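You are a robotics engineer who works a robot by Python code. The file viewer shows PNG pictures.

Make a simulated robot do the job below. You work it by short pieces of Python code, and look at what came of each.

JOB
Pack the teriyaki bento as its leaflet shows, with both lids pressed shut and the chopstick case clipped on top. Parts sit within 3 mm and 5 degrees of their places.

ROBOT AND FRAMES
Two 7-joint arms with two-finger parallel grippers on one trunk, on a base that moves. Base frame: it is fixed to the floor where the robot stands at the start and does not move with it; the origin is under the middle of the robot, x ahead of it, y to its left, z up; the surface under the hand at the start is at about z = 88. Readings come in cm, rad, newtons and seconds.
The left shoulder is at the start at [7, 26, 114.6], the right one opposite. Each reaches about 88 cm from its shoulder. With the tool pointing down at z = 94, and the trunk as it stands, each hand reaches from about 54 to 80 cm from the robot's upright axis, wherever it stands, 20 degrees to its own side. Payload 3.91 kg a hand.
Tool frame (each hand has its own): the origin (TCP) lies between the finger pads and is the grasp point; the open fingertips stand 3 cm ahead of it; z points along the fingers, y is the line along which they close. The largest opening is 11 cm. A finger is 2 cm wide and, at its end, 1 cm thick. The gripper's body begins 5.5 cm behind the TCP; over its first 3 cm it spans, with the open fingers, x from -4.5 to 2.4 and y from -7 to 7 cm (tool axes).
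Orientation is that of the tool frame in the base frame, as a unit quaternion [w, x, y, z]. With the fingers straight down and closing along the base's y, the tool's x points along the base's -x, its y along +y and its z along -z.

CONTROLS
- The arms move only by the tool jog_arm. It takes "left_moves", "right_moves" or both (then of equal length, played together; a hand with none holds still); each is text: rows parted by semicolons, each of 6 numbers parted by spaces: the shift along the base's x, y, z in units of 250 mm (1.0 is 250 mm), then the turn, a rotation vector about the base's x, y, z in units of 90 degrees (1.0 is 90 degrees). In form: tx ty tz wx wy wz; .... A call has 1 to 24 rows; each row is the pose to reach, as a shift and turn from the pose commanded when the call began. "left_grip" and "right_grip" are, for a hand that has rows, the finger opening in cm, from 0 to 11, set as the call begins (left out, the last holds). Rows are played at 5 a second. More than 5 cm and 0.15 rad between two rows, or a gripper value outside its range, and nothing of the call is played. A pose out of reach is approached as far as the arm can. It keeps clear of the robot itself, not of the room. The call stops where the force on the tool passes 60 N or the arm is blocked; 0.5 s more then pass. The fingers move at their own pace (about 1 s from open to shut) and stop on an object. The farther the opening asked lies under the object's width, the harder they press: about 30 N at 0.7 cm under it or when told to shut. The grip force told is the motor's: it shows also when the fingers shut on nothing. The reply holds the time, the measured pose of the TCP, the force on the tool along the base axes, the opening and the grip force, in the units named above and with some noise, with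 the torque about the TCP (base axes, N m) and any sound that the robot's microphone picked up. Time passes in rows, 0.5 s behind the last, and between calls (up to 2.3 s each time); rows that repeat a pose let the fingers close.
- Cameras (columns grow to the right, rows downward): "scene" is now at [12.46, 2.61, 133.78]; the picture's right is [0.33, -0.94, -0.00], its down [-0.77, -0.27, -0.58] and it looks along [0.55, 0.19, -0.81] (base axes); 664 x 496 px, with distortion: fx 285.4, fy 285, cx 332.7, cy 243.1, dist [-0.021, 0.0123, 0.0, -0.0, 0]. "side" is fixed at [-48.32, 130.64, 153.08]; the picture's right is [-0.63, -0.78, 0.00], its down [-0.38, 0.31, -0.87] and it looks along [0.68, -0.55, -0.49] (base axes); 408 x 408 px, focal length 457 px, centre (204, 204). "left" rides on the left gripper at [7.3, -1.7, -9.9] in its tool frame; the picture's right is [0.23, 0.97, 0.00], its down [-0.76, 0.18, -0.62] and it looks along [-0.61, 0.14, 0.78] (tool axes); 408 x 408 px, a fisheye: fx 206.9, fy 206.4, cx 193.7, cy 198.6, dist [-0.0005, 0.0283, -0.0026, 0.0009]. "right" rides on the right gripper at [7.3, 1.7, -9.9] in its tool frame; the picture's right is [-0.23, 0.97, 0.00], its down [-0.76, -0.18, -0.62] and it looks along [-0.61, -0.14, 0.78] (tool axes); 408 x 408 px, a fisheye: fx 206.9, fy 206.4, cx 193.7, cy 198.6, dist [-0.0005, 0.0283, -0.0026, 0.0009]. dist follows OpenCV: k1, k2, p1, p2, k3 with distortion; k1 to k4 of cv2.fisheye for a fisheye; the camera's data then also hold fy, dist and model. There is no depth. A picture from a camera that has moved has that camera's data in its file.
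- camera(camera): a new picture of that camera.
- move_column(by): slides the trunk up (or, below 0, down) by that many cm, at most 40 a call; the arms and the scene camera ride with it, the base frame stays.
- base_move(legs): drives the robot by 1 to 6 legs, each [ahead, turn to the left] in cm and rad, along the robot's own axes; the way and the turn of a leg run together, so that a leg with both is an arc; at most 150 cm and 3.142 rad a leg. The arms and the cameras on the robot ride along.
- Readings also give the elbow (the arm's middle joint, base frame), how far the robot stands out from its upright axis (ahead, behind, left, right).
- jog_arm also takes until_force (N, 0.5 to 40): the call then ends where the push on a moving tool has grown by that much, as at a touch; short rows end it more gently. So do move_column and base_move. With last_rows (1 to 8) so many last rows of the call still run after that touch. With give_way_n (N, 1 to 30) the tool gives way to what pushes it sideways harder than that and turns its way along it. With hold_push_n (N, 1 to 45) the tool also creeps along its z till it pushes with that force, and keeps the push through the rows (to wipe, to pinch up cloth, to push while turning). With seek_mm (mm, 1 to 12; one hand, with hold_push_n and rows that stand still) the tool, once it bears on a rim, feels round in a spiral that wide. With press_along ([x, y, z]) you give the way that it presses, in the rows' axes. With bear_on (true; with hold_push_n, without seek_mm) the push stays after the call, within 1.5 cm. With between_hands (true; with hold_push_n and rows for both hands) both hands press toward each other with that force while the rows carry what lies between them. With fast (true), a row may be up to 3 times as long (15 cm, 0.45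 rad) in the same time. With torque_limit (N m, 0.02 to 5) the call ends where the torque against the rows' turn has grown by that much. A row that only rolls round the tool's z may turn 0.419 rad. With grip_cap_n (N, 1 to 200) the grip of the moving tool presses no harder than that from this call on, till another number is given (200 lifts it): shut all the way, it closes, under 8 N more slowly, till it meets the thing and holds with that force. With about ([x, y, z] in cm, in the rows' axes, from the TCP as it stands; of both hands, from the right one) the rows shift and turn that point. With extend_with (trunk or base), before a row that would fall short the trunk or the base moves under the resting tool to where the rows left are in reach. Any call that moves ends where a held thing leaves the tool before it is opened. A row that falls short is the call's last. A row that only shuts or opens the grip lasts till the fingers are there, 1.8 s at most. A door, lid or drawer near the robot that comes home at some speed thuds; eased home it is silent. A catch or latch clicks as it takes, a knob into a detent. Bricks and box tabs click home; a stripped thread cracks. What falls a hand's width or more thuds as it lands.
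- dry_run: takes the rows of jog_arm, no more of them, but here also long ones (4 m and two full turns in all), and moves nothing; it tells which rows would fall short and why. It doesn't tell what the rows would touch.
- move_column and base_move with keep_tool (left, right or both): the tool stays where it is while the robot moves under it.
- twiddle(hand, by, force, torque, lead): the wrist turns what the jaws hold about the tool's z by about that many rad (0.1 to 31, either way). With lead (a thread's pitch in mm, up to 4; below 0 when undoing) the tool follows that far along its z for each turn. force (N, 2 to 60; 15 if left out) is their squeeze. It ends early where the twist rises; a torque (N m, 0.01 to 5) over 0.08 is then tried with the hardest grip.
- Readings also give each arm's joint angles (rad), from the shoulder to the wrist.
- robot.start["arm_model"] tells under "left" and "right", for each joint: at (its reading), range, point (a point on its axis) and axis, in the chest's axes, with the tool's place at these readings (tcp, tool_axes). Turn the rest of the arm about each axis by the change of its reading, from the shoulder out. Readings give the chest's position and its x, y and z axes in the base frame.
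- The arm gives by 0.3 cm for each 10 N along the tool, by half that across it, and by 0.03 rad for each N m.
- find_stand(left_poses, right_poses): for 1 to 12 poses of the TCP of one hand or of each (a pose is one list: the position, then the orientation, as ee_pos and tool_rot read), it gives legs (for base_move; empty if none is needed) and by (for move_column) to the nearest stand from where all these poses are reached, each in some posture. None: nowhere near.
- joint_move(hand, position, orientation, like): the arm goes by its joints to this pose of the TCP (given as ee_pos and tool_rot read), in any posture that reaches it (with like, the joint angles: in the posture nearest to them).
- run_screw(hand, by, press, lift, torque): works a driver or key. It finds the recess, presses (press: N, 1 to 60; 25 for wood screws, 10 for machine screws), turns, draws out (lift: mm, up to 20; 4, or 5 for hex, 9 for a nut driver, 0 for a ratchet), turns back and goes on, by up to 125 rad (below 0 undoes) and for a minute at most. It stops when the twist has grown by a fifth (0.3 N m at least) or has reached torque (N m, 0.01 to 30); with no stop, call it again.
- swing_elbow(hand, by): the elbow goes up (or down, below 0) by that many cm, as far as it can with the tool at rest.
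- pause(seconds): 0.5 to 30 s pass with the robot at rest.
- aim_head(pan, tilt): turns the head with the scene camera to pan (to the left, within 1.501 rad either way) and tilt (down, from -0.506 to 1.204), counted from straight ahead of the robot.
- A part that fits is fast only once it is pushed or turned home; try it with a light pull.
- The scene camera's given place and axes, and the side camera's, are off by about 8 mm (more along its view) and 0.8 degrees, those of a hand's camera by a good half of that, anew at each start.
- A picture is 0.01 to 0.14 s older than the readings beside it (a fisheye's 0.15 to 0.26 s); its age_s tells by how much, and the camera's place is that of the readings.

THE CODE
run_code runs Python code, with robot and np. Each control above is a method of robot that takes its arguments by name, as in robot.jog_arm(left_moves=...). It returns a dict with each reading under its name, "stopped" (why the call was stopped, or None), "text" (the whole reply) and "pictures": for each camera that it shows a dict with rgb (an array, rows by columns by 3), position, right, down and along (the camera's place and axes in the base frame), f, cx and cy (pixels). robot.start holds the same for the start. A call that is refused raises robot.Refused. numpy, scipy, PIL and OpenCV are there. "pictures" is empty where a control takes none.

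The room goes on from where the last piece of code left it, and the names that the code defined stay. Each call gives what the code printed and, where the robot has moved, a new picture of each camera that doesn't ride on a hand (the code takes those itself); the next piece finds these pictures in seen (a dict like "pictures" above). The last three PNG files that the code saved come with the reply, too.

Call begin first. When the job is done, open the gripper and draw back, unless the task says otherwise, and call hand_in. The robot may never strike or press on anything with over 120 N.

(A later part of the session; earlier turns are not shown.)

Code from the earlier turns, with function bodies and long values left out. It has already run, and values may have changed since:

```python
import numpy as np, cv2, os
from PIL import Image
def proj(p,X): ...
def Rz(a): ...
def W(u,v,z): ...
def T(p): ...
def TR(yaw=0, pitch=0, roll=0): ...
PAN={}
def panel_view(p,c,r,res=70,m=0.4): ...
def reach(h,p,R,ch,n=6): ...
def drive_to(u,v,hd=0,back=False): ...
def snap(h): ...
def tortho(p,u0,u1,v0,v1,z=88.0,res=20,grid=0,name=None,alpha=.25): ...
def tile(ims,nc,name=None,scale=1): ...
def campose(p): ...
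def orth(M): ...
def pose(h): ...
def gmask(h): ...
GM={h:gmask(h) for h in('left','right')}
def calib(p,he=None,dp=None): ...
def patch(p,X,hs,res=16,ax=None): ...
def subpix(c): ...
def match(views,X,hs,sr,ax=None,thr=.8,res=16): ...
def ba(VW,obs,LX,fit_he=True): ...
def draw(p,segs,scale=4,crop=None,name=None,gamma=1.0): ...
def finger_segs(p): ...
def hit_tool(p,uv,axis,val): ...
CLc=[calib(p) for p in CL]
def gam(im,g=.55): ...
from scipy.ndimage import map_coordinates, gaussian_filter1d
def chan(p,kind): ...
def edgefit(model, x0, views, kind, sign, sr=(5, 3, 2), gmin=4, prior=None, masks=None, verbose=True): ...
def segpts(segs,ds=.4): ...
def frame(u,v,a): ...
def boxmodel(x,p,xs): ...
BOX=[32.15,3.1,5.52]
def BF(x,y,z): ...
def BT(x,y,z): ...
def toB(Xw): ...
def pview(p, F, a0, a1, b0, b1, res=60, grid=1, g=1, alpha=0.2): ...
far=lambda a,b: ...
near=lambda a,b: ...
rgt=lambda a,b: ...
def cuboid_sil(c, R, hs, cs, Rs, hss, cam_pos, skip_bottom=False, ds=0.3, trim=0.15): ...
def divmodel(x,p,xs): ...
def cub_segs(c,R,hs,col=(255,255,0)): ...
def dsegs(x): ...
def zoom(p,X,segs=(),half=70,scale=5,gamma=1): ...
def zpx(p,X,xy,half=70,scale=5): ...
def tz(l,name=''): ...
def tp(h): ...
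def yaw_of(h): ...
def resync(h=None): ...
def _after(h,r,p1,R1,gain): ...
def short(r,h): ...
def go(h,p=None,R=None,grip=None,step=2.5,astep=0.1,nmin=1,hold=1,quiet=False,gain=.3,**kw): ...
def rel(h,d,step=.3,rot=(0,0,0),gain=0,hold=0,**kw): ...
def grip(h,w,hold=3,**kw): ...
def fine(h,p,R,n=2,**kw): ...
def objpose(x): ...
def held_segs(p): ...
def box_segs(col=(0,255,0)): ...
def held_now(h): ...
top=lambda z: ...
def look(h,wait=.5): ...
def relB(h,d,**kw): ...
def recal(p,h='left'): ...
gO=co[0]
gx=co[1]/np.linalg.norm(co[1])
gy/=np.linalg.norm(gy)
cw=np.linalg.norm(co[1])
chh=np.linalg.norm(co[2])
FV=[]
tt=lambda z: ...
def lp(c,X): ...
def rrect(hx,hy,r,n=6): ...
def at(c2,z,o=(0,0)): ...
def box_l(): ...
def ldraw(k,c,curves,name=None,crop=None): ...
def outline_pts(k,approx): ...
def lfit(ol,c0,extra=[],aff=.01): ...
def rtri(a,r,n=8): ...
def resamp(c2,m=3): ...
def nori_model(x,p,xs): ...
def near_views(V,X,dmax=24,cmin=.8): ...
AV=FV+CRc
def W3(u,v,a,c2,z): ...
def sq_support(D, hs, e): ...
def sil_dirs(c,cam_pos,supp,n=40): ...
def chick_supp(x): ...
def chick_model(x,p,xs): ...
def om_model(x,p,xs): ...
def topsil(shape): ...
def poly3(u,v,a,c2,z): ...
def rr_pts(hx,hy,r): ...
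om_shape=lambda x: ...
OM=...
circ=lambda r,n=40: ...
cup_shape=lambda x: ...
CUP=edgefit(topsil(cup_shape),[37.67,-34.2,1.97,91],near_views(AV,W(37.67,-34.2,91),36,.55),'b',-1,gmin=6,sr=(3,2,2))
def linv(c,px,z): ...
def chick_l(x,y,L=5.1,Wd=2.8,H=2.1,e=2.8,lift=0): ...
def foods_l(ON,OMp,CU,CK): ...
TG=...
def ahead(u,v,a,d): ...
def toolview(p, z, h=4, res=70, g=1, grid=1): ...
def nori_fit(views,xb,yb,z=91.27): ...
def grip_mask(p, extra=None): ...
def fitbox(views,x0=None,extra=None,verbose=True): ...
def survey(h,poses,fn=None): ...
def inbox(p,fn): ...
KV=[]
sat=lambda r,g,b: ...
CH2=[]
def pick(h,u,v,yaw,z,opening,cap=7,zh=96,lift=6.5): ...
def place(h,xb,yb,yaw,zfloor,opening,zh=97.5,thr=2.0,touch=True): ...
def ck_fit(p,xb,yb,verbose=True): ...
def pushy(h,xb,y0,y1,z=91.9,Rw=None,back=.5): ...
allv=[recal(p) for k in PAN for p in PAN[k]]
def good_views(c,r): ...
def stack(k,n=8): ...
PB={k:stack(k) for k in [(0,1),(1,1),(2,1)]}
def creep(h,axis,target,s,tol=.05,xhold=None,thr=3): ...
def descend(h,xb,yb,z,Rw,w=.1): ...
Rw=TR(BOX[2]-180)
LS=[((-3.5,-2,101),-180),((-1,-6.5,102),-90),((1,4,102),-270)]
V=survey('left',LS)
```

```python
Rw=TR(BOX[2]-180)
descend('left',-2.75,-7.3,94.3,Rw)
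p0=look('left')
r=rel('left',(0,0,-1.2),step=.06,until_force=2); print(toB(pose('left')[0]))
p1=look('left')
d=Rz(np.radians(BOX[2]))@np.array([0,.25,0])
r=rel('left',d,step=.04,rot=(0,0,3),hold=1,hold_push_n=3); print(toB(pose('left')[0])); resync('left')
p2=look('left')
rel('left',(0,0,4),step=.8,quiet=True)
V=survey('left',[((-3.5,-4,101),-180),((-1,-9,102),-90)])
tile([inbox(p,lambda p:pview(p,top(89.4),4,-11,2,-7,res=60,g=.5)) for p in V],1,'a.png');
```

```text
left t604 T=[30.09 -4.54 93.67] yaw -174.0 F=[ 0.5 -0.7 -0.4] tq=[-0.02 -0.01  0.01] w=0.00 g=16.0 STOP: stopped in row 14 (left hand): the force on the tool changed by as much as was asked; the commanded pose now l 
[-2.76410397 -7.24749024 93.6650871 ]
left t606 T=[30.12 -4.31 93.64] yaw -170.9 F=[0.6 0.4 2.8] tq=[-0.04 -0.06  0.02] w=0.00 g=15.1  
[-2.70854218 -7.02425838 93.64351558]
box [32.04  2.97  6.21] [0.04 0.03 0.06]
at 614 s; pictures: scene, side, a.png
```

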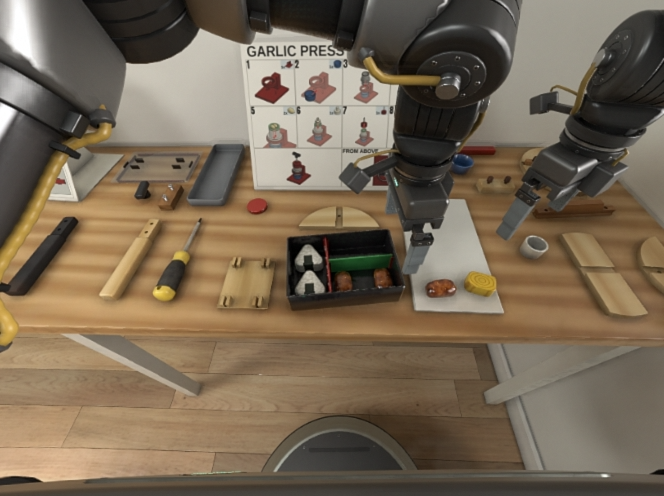

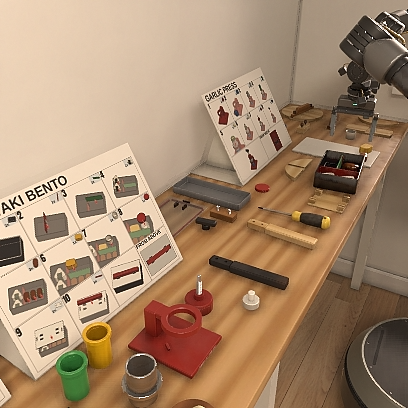

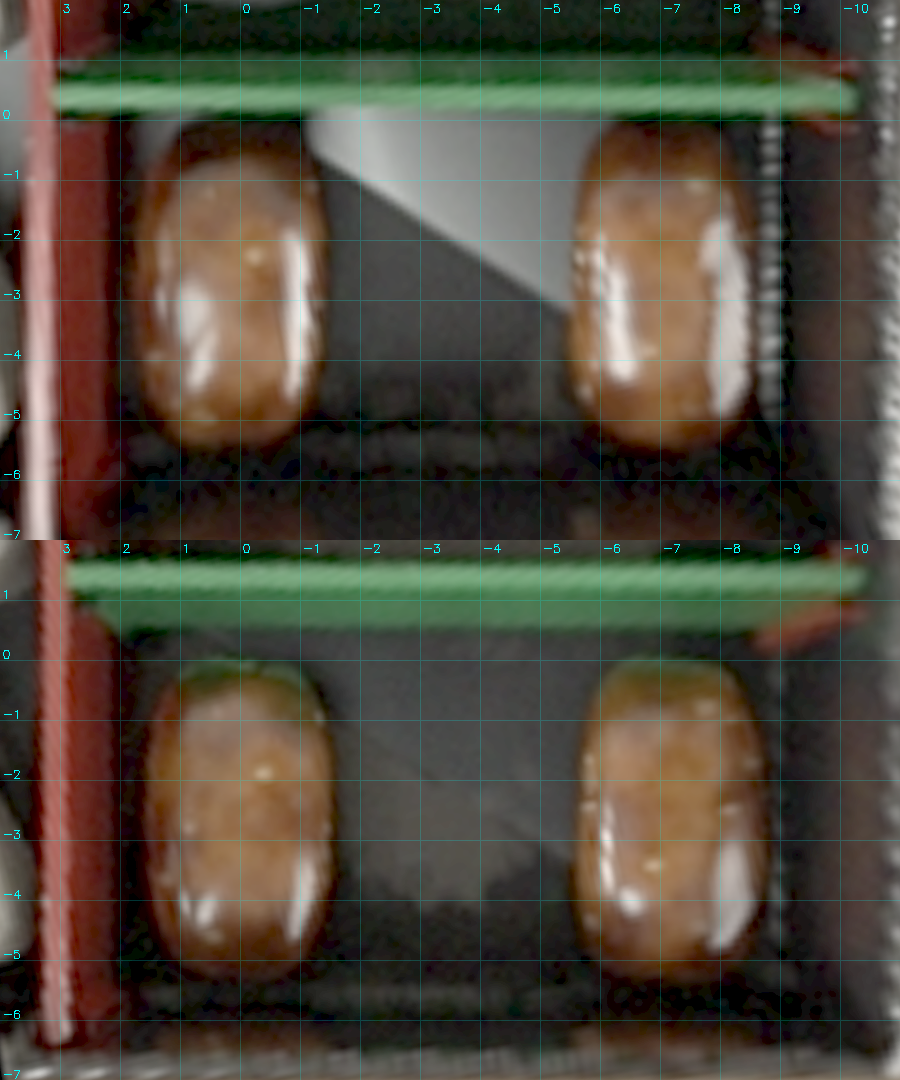

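```python
go('left',[36,28,108],TR(-150),quiet=True)
x=CH2[2]; go('right',[x[0],x[1],100],TR(x[2]),grip=4.4,quiet=True); pg=pick('right',x[0],x[1],x[2],92.5,4.4)
p=look('right'); zt=pg[0][2]-89.85; print(zt, pg[0], T(pg[0]))
tile([toolview(p,zt)],1,'a.png');
```

```text
right t625 T=[ 28.44 -14.3   92.55] yaw -82.9 F=[-0.9  0.2  0.2] tq=[0.04 0.   0.02] w=4.36 g=0.1  {'right_mean force': [0.05, 0.25, 0.59]}
right t628 T=[ 28.43 -14.34  92.49] yaw -83.5 F=[-0.7  0.4  0.4] tq=[-0.01  0.03 -0.02] w=2.88 g=7.6  {'right_mean force': [0.0, 0.12, 0.26]}
right t631 T=[ 28.46 -14.44 100.44] yaw -83.5 F=[-0.5 -0.4 -0.1] tq=[ 0.01 -0.01  0.02] w=2.88 g=7.6  
2.6442886525559572 [31.73609658 -2.64527036 92.49428865] [ 28.43426064 -14.341203    92.49428865]
at 632 s; pictures: scene, side, a.png
```

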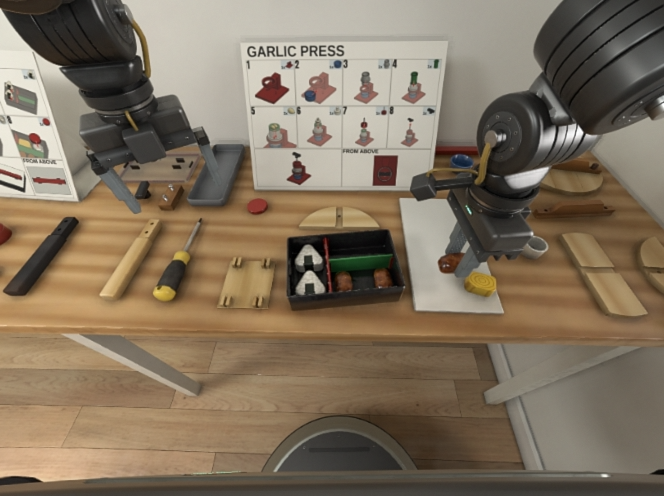

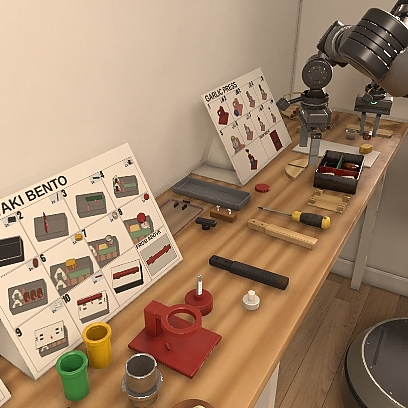

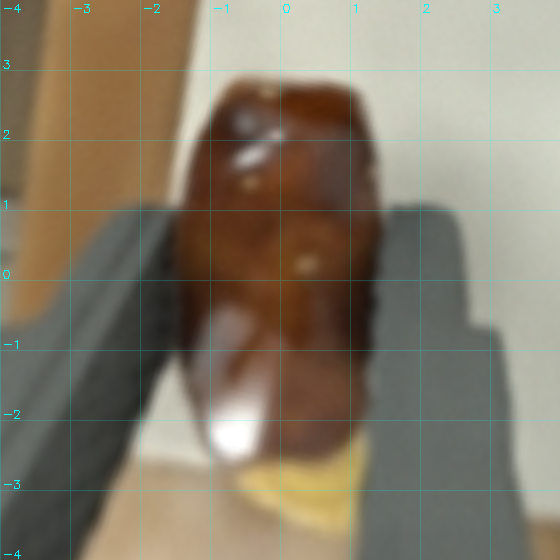

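```python
R=TR(BOX[2]-180)
go('right',BT(-2.76,-3.47,100.4),R,step=2,quiet=True)
go('right',BT(-2.76,-3.47,97.5),R,quiet=True,hold=2,gain=.5,step=1)
r=go('right',BT(-2.76,-3.47,94.2),R,step=.3,until_force=2.5,gain=.7,quiet=True)
r=go('right',BT(-2.76,-3.47,93.6),R,step=.1,until_force=2,gain=.7,hold=2)
p=look('right'); print(toB(p['ee']).round(2),toB(p['position']).round(2))
tile([pview(p,top(90.3),4,-11,2,-8,res=60,g=.6)],1,'a.png');
```

```text
right t641 T=[29.64 -0.73 93.71] yaw -173.6 F=[ 0.1  0.1 -0.3] tq=[ 0.01  0.03 -0.03] w=2.87 g=7.6  {'right_mean force': [-0.16, 0.02, -0.28]}
[-2.78 -3.43 93.72] [  4.39  -5.54 103.68]
at 641 s; pictures: scene, side, a.png
```

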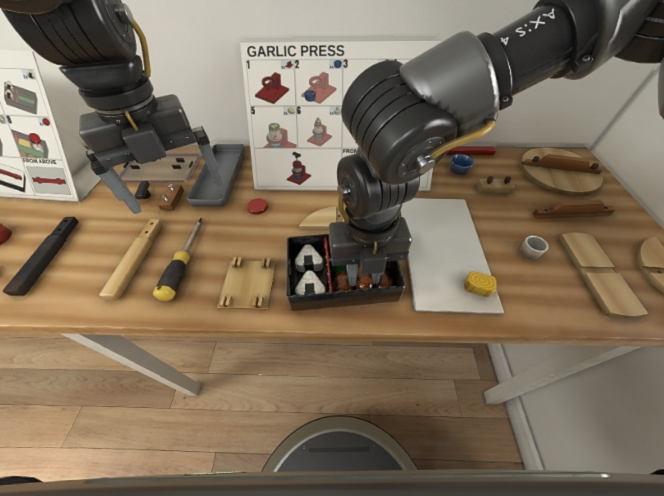

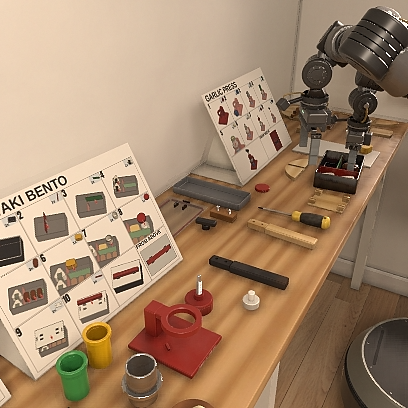

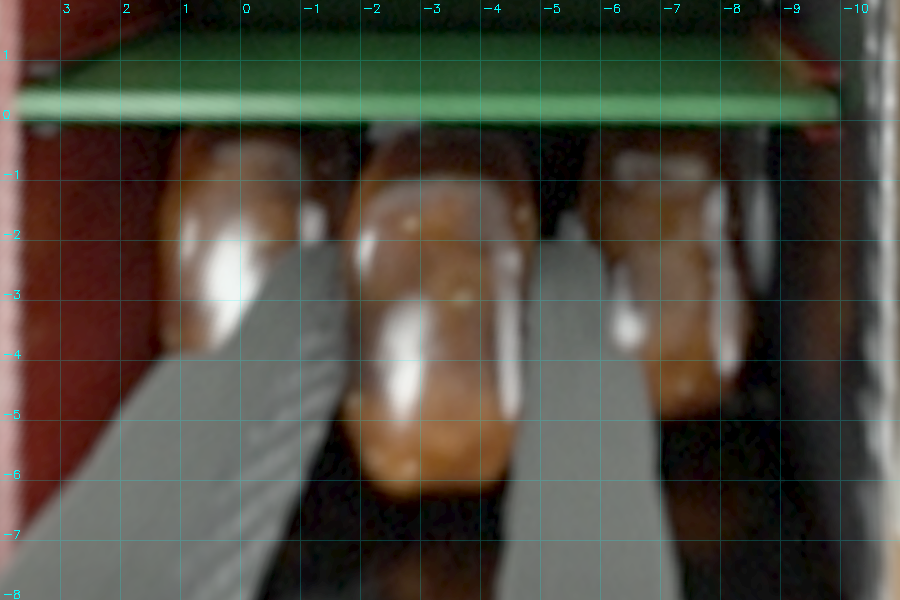

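```python
r=relB('right',(0,-.03,-.2),step=.07,until_force=2,hold=1)
grip('right',3.22,hold=4)
rel('right',(0,0,5),step=.8,quiet=True)
go('right',[33,-24,102],TR(-190),quiet=True)
go('left',BT(-3,6,104),TR(-180),quiet=True)
V=survey('left',[((-3.5,-4,101),-180),((-1,-9.5,101),-90)])
tile([inbox(p,lambda p:pview(p,top(89.4),4,-11,2,-7,res=70,g=.5)) for p in V],1,'a.png');
```

```text
right t642 T=[29.53 -0.82 93.64] yaw -173.6 F=[0.1 0.2 0.6] tq=[-0.01 -0.01 -0.04] w=2.87 g=7.5  
right t643 T=[29.6  -0.78 93.46] yaw -173.6 F=[-0.2  0.2 -0.7] tq=[-0.02 -0.    0.02] w=3.17 g=0.0  {'right_mean force': [-0.03, -0.43, 0.07]}
box [32.03  2.97  6.15] [0.04 0.01 0.1 ]
at 657 s; pictures: scene, side, a.png
```

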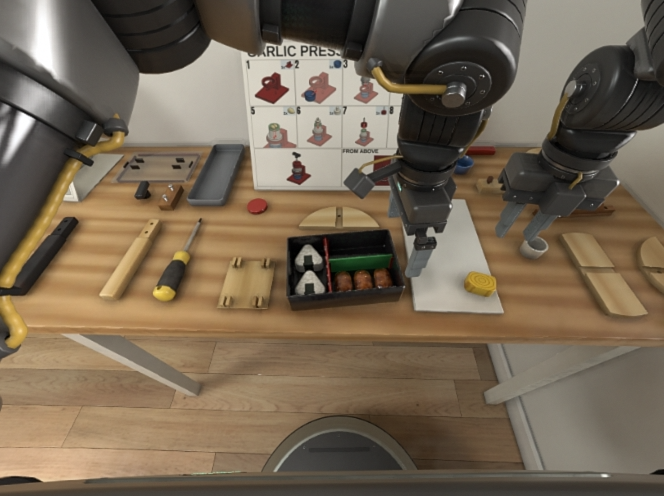

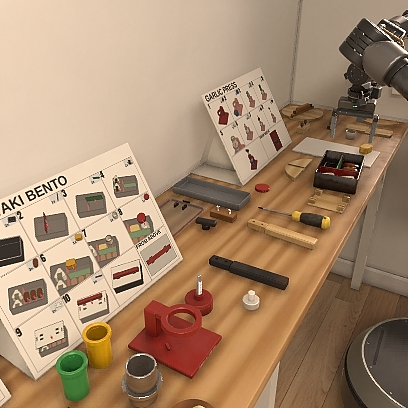

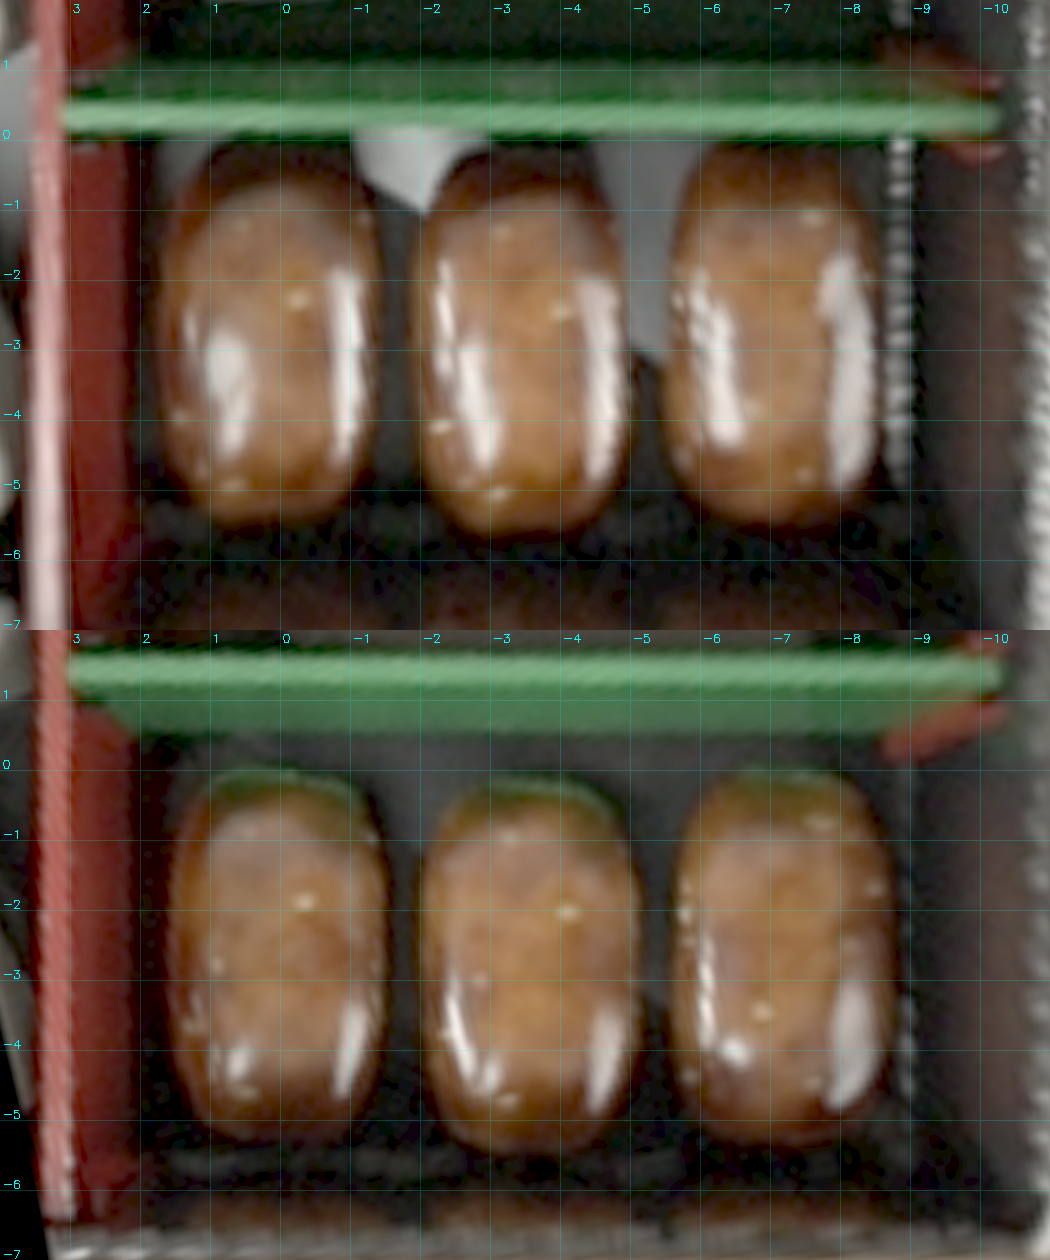

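```python
def drag(h,xb,yb,ztop,dx,dy,rot=0,f=3):
    Rw=TR(BOX[2]-180)
    if not descend(h,xb,yb,ztop+3.6,Rw): return
    r=rel(h,(0,0,-1.2),step=.06,until_force=2,quiet=True); a=toB(pose(h)[0])
    d=Rz(np.radians(BOX[2]))@np.array([dx,dy,0])
    r=rel(h,d,step=.04,rot=(0,0,rot),hold=1,hold_push_n=f,quiet=True); print('dragged',a.round(2),(toB(pose(h)[0])-a).round(2)); resync(h)
    rel(h,(0,0,4),step=.8,quiet=True)
drag('left',-2.8,-3.47,90.66,.14,0)
V=survey('left',[((-1,-9.5,101),-90)])
a=inbox(V[0],lambda p:pview(p,top(89.4),4,-11,2,-7,res=70,g=.5))
go('left',[36,28,108],TR(-150),quiet=True)
OM2=edgefit(topsil(om_shape),list(OM),near_views(KV+AV,W(29.3,-21.2,91),28,.6),'rb',-1,gmin=8,sr=(4,3,2))
F_,R_=frame(*OM2[:3]); vs=sorted(KV+FV,key=lambda p:np.linalg.norm((p['position']-F_(0,0,0))[:2]))
tile([a],1,'a.png')
tile([pview(p,lambda a,b:F_(b,a,91.2),3.5,-3.5,3.5,-3.5,res=65) for p in vs[:3]],3,'b.png');
```

```text
left t668 T=[29.6  -0.79 93.59] yaw -173.8 F=[ 0.6 -0.8  0.4] tq=[-0.04 -0.    0.03] w=0.02 g=20.1 STOP: stopped in row 17 (left hand): the force on the tool changed by as much as was asked; the commanded pose now l 
dragged [-2.83 -3.47 93.59] [ 0.23  0.03 -0.01]
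box [32.09  3.01  6.1 ] [0. 0. 0.]
n 374 views 20 med 0.3 x [  29.3    -21.201 -108.875    4.289    3.102    0.923   91.225]
at 678 s; pictures: scene, side, a.png, b.png
```

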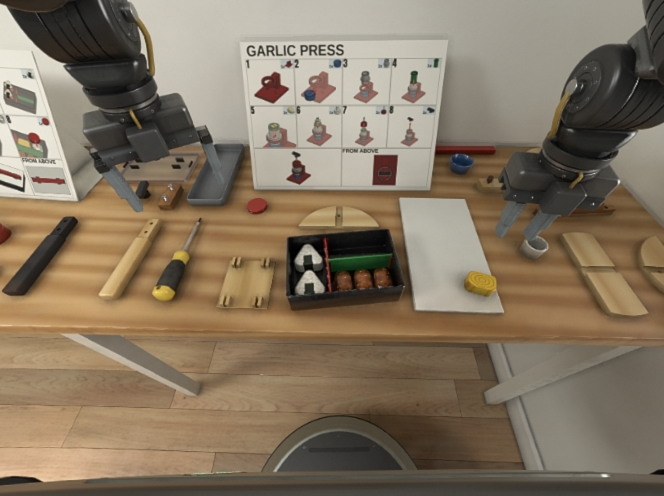

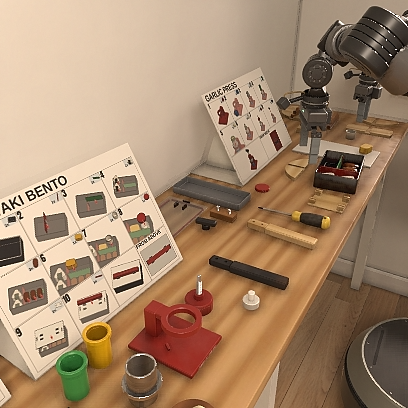

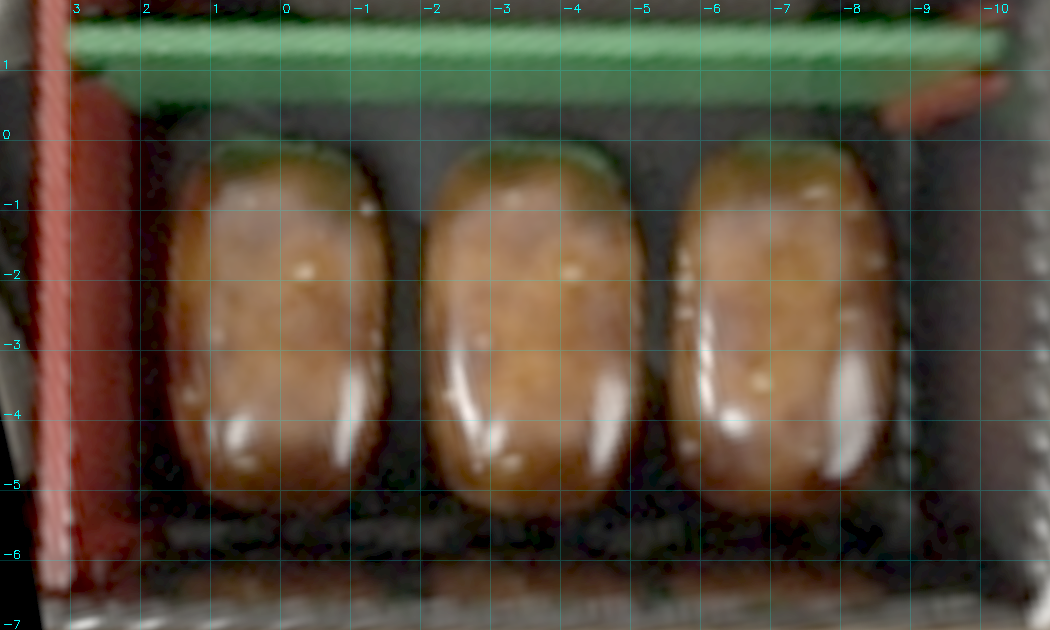

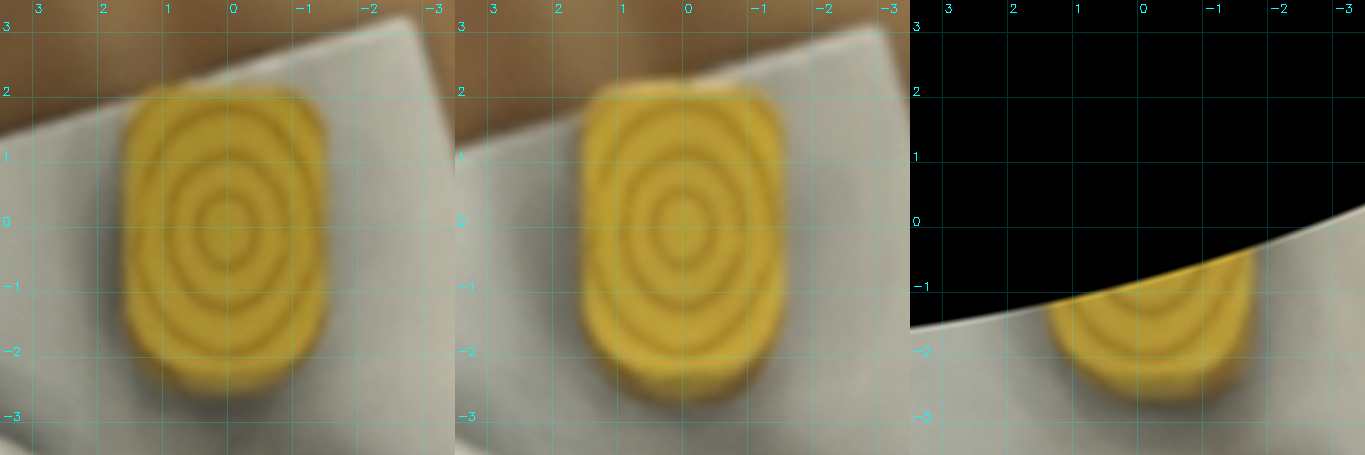

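```python
pg=pick('right',OM2[0],OM2[1],OM2[2]-90,93.2,6.0)
p=look('right'); zt=pg[0][2]-91.22; print(zt)
tile([toolview(p,zt)],1,'a.png');
```

```text
right t683 T=[ 29.35 -21.22  93.23] yaw 161.5 F=[-0.8  0.1  0.5] tq=[-0.   -0.01 -0.01] w=5.98 g=0.0  {'right_mean force': [0.15, 0.07, -0.29]}
right t686 T=[ 29.34 -21.22  93.17] yaw 161.5 F=[ 0.5 -0.6  0.4] tq=[ 0.   -0.02  0.  ] w=4.54 g=8.2  {'right_mean force': [0.12, 0.04, 0.33]}
right t689 T=[ 29.27 -21.29 101.09] yaw 161.5 F=[-0.7  0.8 -0.5] tq=[-0.01 -0.01  0.01] w=4.54 g=7.9  
1.9505185114764743
at 690 s; pictures: scene, side, a.png
```

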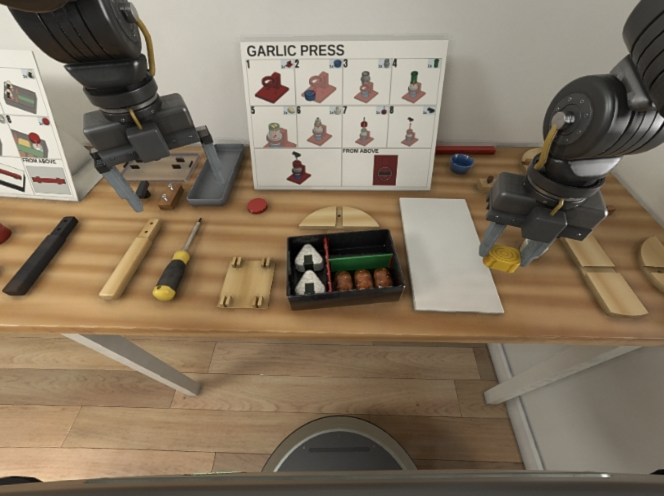

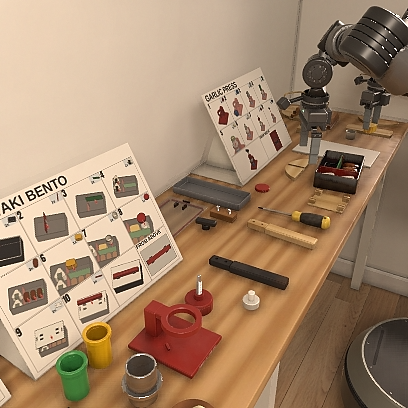

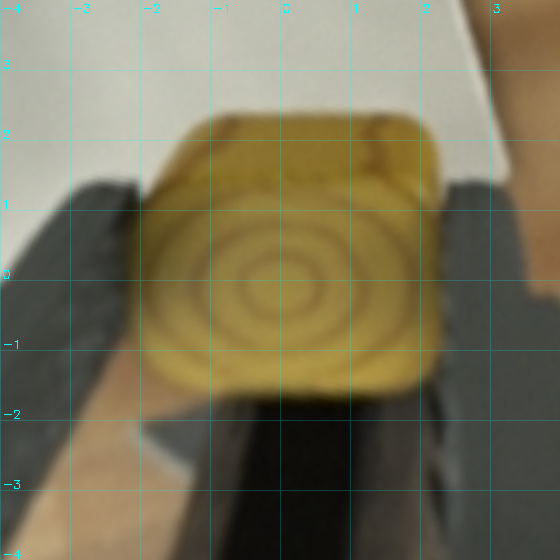

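```python
ok=place('right',3.58,-1.35,-180,92.8,4.9)
if ok:
    grip('right',4.9,hold=3)
    rel('right',(0,0,4.5),step=.8,quiet=True)
    Rw=TR(BOX[2]-180)
    if descend('right',3.5,-5.3,92.2,Rw):
        creep('right',1,-.72-2.27-.92,1)
        relB('right',(0,-.5,0),quiet=True)
    rel('right',(0,0,5.5),step=.9,quiet=True)
    go('right',[36,-26,102],TR(-180),quiet=True)
    go('left',BT(-3,6,104),TR(-180),quiet=True)
    V=survey('left',[((-3,-2.5,101),-180),((4,-8,101),-90)])
    tile([inbox(p,lambda p:pview(p,top(90.82),5,-11,7,-1,res=70,g=.7)) for p in V],1,'a.png');
```

```text
right t700 T=[35.8   2.07 92.95] yaw -173.6 F=[-0.3 -0.7  0.6] tq=[-0.02  0.02  0.  ] w=4.54 g=7.8 STOP: stopped in row 6 (right hand): the force on the tool changed by as much as was asked; the commanded pose now l 
down at [ 3.59 -1.32 92.95]
right t701 T=[35.84  2.1  92.91] yaw -174.1 F=[ 0.2  0.1 -0.2] tq=[-0.01 -0.04 -0.03] w=4.85 g=0.1  {'right_mean force': [0.01, 0.03, 0.39]}
crept to [ 3.55 -3.75 92.11]
box [32.08  2.99  6.26] [0.1  0.03 0.1 ]
at 729 s; pictures: scene, side, a.png
```

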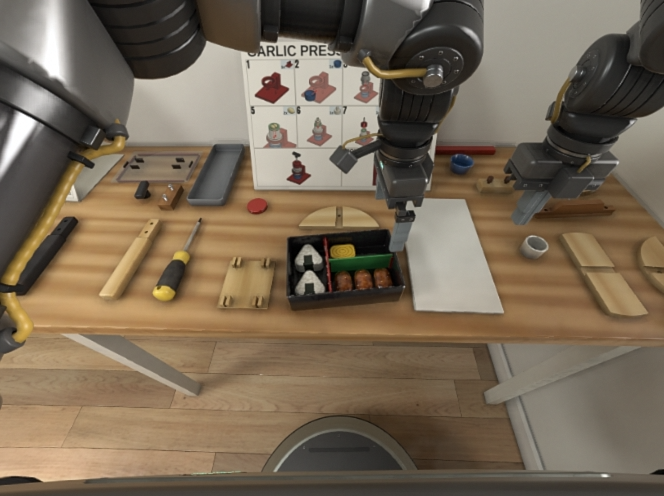

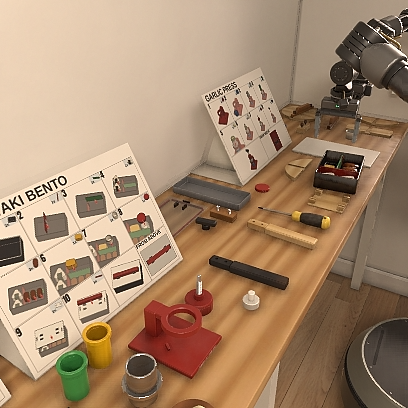

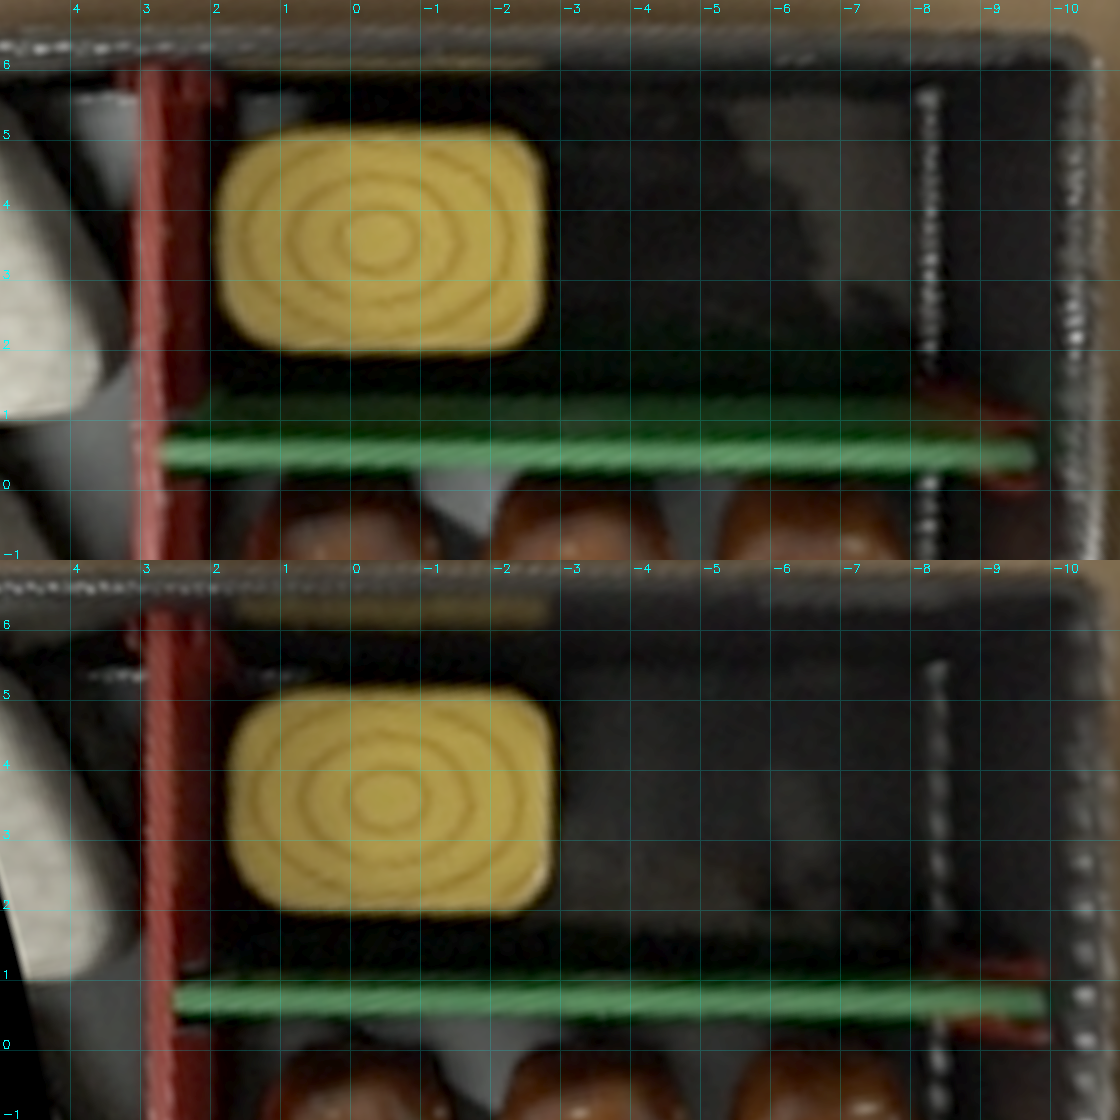

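```python
TG['om']=(3.48,-.65); TG['cup']=(3.48,-6.13)
drag('left',3.58,-.45,90.85,-.1,-.2)
V=survey('left',[((-3,-2.5,101),-180)])
a=inbox(V[0],lambda p:pview(p,top(90.82),5,-11,7,-1,res=70,g=.7))
go('left',[42,24,104],TR(-180),quiet=True)
pg=pick('right',CUP[0],CUP[1],-180,93.5,5.6,cap=7)
p=look('right'); zt=pg[0][2]-91.0; print(zt)
tile([a],1,'a.png'); tile([toolview(p,zt)],1,'b.png');
```

```text
left t739 T=[35.83  2.97 93.9 ] yaw -174.1 F=[-0.2 -0.   0.2] tq=[-0.01  0.02  0.01] w=0.00 g=23.5 STOP: stopped in row 14 (left hand): the force on the tool changed by as much as was asked; the commanded pose now l 
dragged [ 3.73 -0.43 93.9 ] [-0.13 -0.13 -0.05]
box [32.02  2.8   6.29] [0. 0. 0.]
right t752 T=[ 37.57 -34.26  93.47] yaw 179.7 F=[-0.   0.8 -0.2] tq=[0.   0.03 0.01] w=5.54 g=0.0  {'right_mean force': [0.49, -0.31, 0.12]}
right t755 T=[ 37.65 -34.36  93.47] yaw 179.6 F=[0.2 0.8 0.8] tq=[0.03 0.03 0.03] w=3.81 g=8.0  {'right_mean force': [0.06, 0.13, 0.27]}
right t758 T=[ 37.67 -34.16 101.63] yaw 179.6 F=[-0.6  0.4 -0.4] tq=[ 0.04 -0.03  0.01] w=3.81 g=8.5  
2.4674249652290428
at 759 s; pictures: scene, side, a.png, b.png
```

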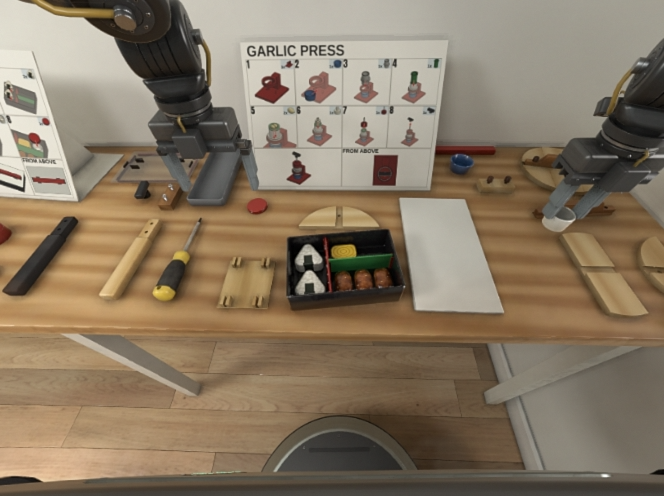

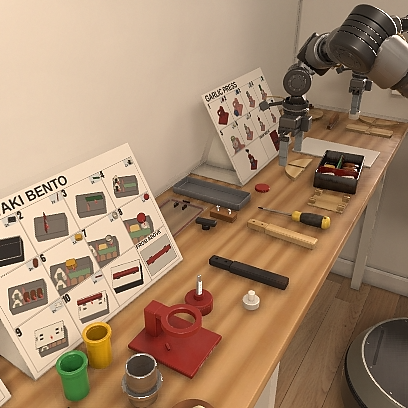

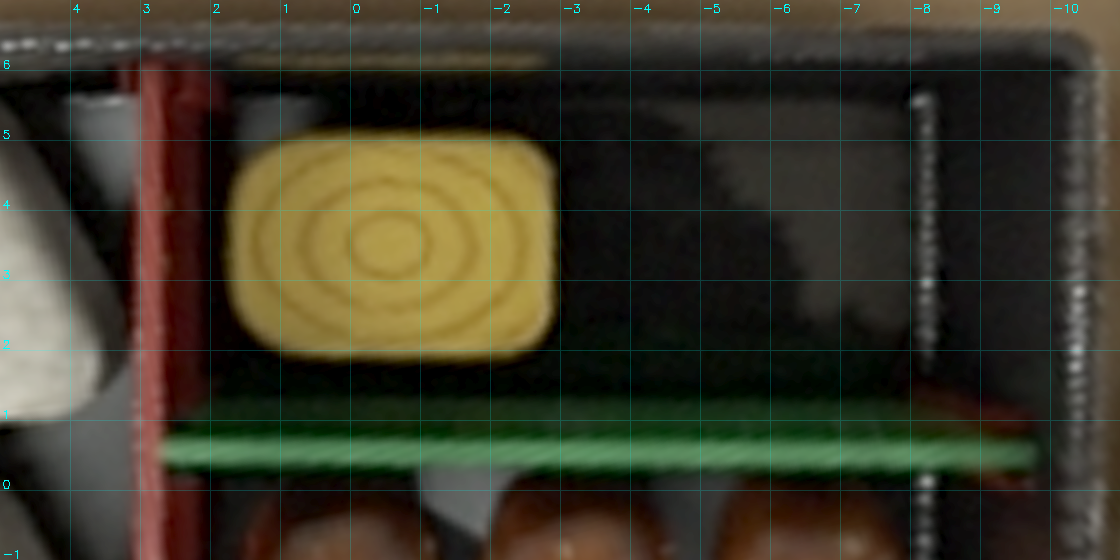

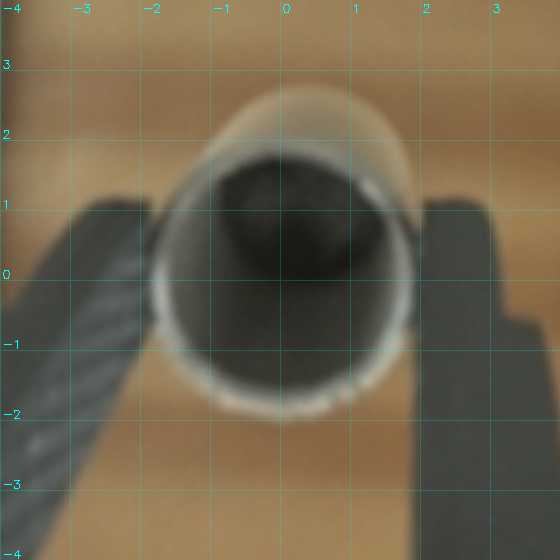

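```python
BOX[:]=[32.06,2.93,6.22]
R=TR(BOX[2]-180)
go('right',BT(-3,-1,101.6),R,step=1.5,quiet=True)
p=look('right'); x=fitbox([p],extra=[[a,b,c] for a in(-2.3,2.3) for b in(-2.3,2.3) for c in(2.3,5.5)])
go('right',BT(3.43,-5.92,100),R,step=1.5,quiet=True)
go('right',BT(3.43,-5.92,98.8),R,hold=2,gain=.5,quiet=True)
q=look('right'); print(toB(q['ee']).round(2))
tile([pview(p,top(93.15),11,-11,8,-8,res=45,g=.6)],1,'a.png'); tile([pview(q,top(93.15),11,-11,8,-8,res=45,g=.6)],1,'b.png');
```

```text
n 60 views 1 med 0.22 x [32.085  2.934  6.155 12.7   19.4   93.149]
[ 3.38 -6.02 98.91]
at 768 s; pictures: scene, side, a.png, b.png
```

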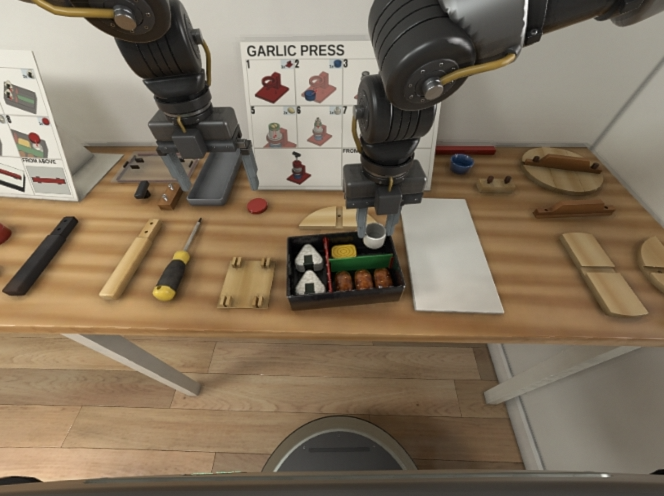

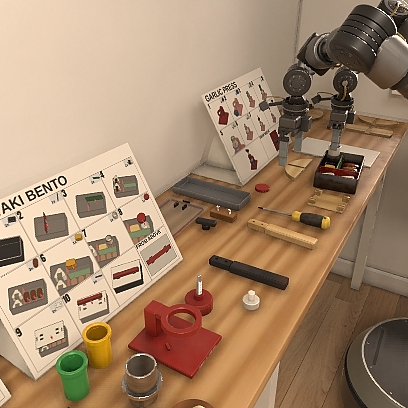

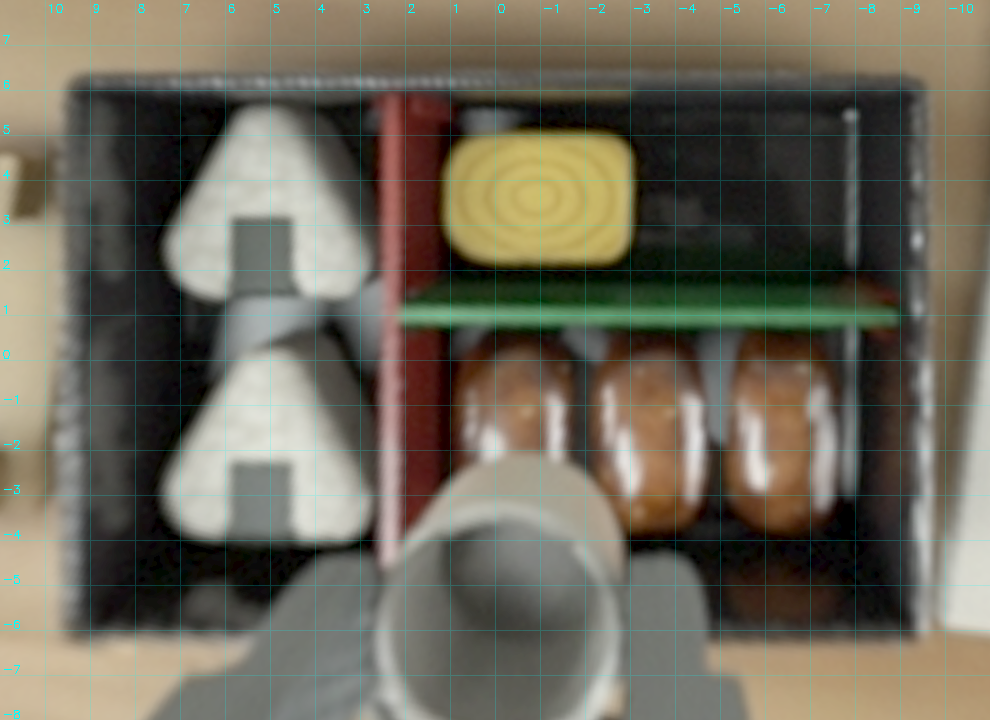

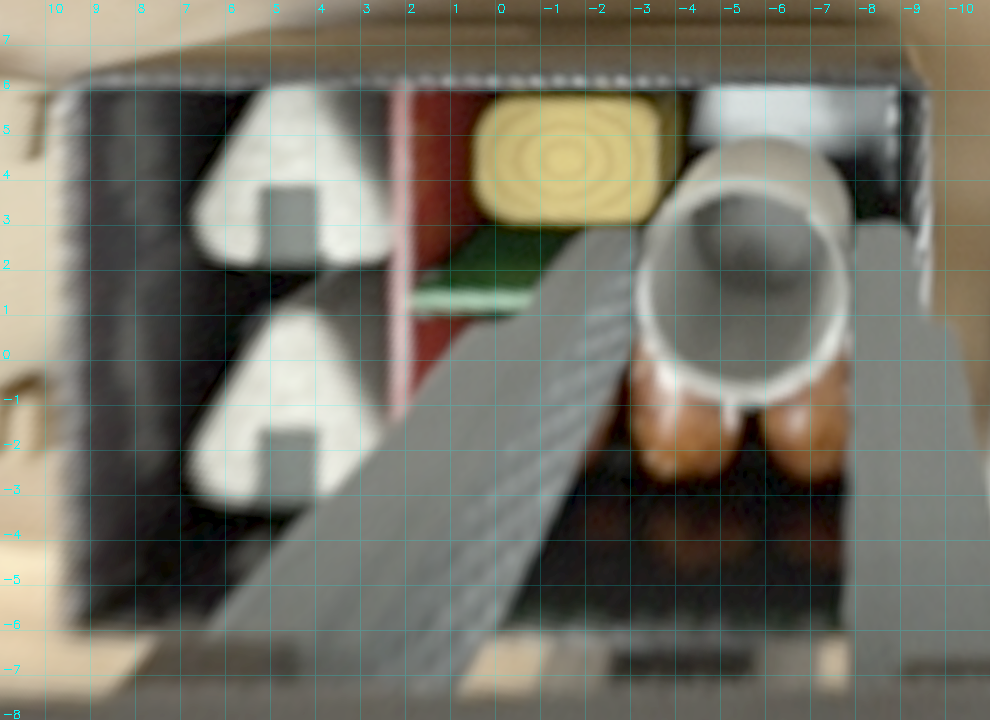

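```python
BOX[:]=[32.07,2.93,6.18]
r=go('right',BT(3.43,-5.9,96.5),R,step=.3,until_force=2.5,gain=.7,hold=2,quiet=True); print(toB(pose('right')[0]).round(2))
r=go('right',BT(3.43,-5.9,94.4),R,step=.2,until_force=2.5,gain=.7,hold=2,quiet=True); print(toB(pose('right')[0]).round(2))
if not r['stopped']:
    r=go('right',BT(3.43,-5.9,93.4),R,step=.07,until_force=2,gain=0); print(toB(pose('right')[0]).round(2))
q=look('right'); tile([zoom(q,q['ee']+[0,0,-2.5],half=90,scale=4,gamma=.7)],1,'a.png');
```

```text
[ 3.28 -5.83 96.3 ]
[ 3.53 -5.89 94.52]
right t776 T=[36.3  -2.53 93.9 ] yaw -173.5 F=[ 0.8 -0.1  0.8] tq=[ 0.   -0.04 -0.01] w=3.81 g=8.1 STOP: stopped in row 11 (right hand): the force on the tool changed by as much as was asked; the commanded pose now  
[ 3.62 -5.88 93.9 ]
at 776 s; pictures: scene, side, a.png
```

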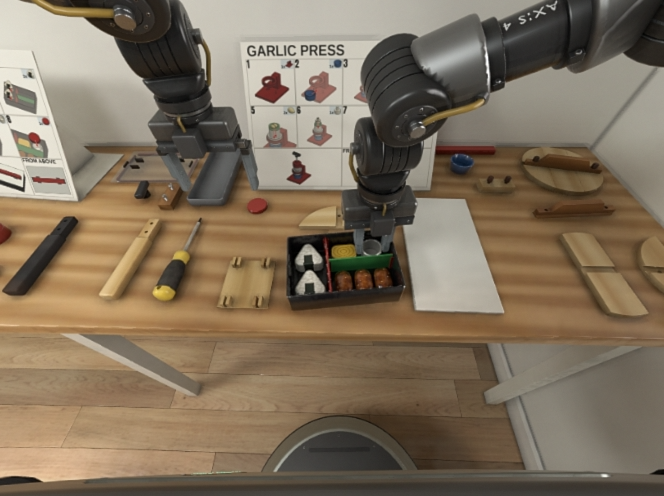

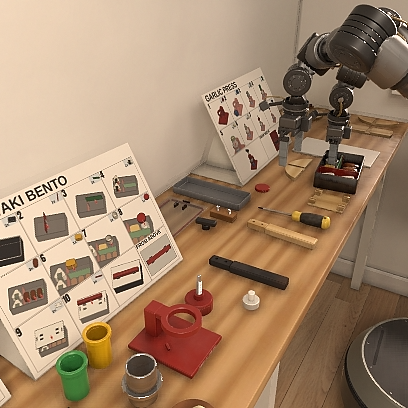

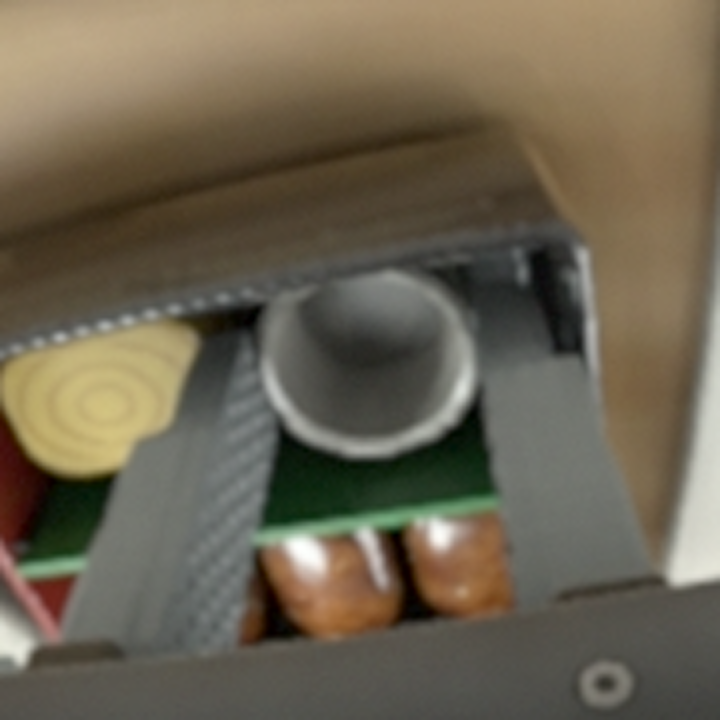

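```python
relB('right',(-.15,-.03,.03),step=.05,hold=2); print(toB(pose('right')[0]).round(2))
grip('right',4.15,hold=3)
rel('right',(0,0,5),step=.6,quiet=True)
go('right',[36,-26,104],TR(-180),quiet=True)
CV=[]
for pp,yw in (([43,22,98],-180),([48,15,98],-90),([44,20,102],-150),([46,29,99],-265)):
    go('left',pp,TR(yw),grip=11,quiet=True); CV.append(look('left'))
CAP=edgefit(topsil(cup_shape),[50.2,23,2.25,88.9],near_views(CV+CLc,W(50,23,89),40,.55),lambda r,g,b:100*(r-g)/(r+g+20),-1,gmin=2,sr=(4,3,2))
tile([zoom(p,W(CAP[0],CAP[1],89),[(cup_shape(CAP)[0],(0,255,255))],half=40,scale=6) for p in CV+[CLc[0],CLc[12]]],3,'a.png')
go('left',BT(0,4,104),TR(-180),quiet=True)
V=survey('left',[((-3,-6,100),-180),((4,-12,100),-90)])
def cup_fit(p,xb,yb,z=91.36,r=1.97,kind='gray'):
    c=BT(xb,yb,0); x=edgefit(lambda x,p,xs:cup_shape(x),[c[0],c[1],r,z],[p],kind,-1,gmin=4,sr=(5,3,2),prior=[9,9,.1,.003],masks=[grip_mask(p)],verbose=False)
    b=toB(W(x[0],x[1],0)); print('cup',b[:2].round(2),x.round(2)); return x
for p in V: p['cup']=inbox(p,lambda p:cup_fit(p,3.5,-5.9))
tile([inbox(p,lambda p:pview(p,top(91.36),3,-11,7,-1,res=70,g=.7)) for p in V],1,'b.png');
```

```text
right t778 T=[36.11 -2.64 93.87] yaw -173.5 F=[ 0.8 -0.1  1. ] tq=[ 0.    0.   -0.02] w=3.81 g=7.9  {'right_mean force': [-0.02, 0.24, 0.96]}
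[ 3.42 -5.98 93.87]
right t779 T=[36.12 -2.64 93.87] yaw -173.5 F=[-0.  -0.5 -0.5] tq=[ 0.05  0.01 -0.02] w=4.14 g=0.1  {'right_mean force': [0.2, -0.07, 0.18]}
n 361 views 16 med 0.3 x [50.354 22.194  2.26  88.819]
box [31.9   2.99  6.34] [0.11 0.01 0.24]
cup [ 3.4  -5.92] [35.85 -2.5   1.96 91.36]
cup [ 3.34 -5.97] [35.96 -2.6   1.97 91.36]
at 808 s; pictures: scene, side, a.png, b.png
```

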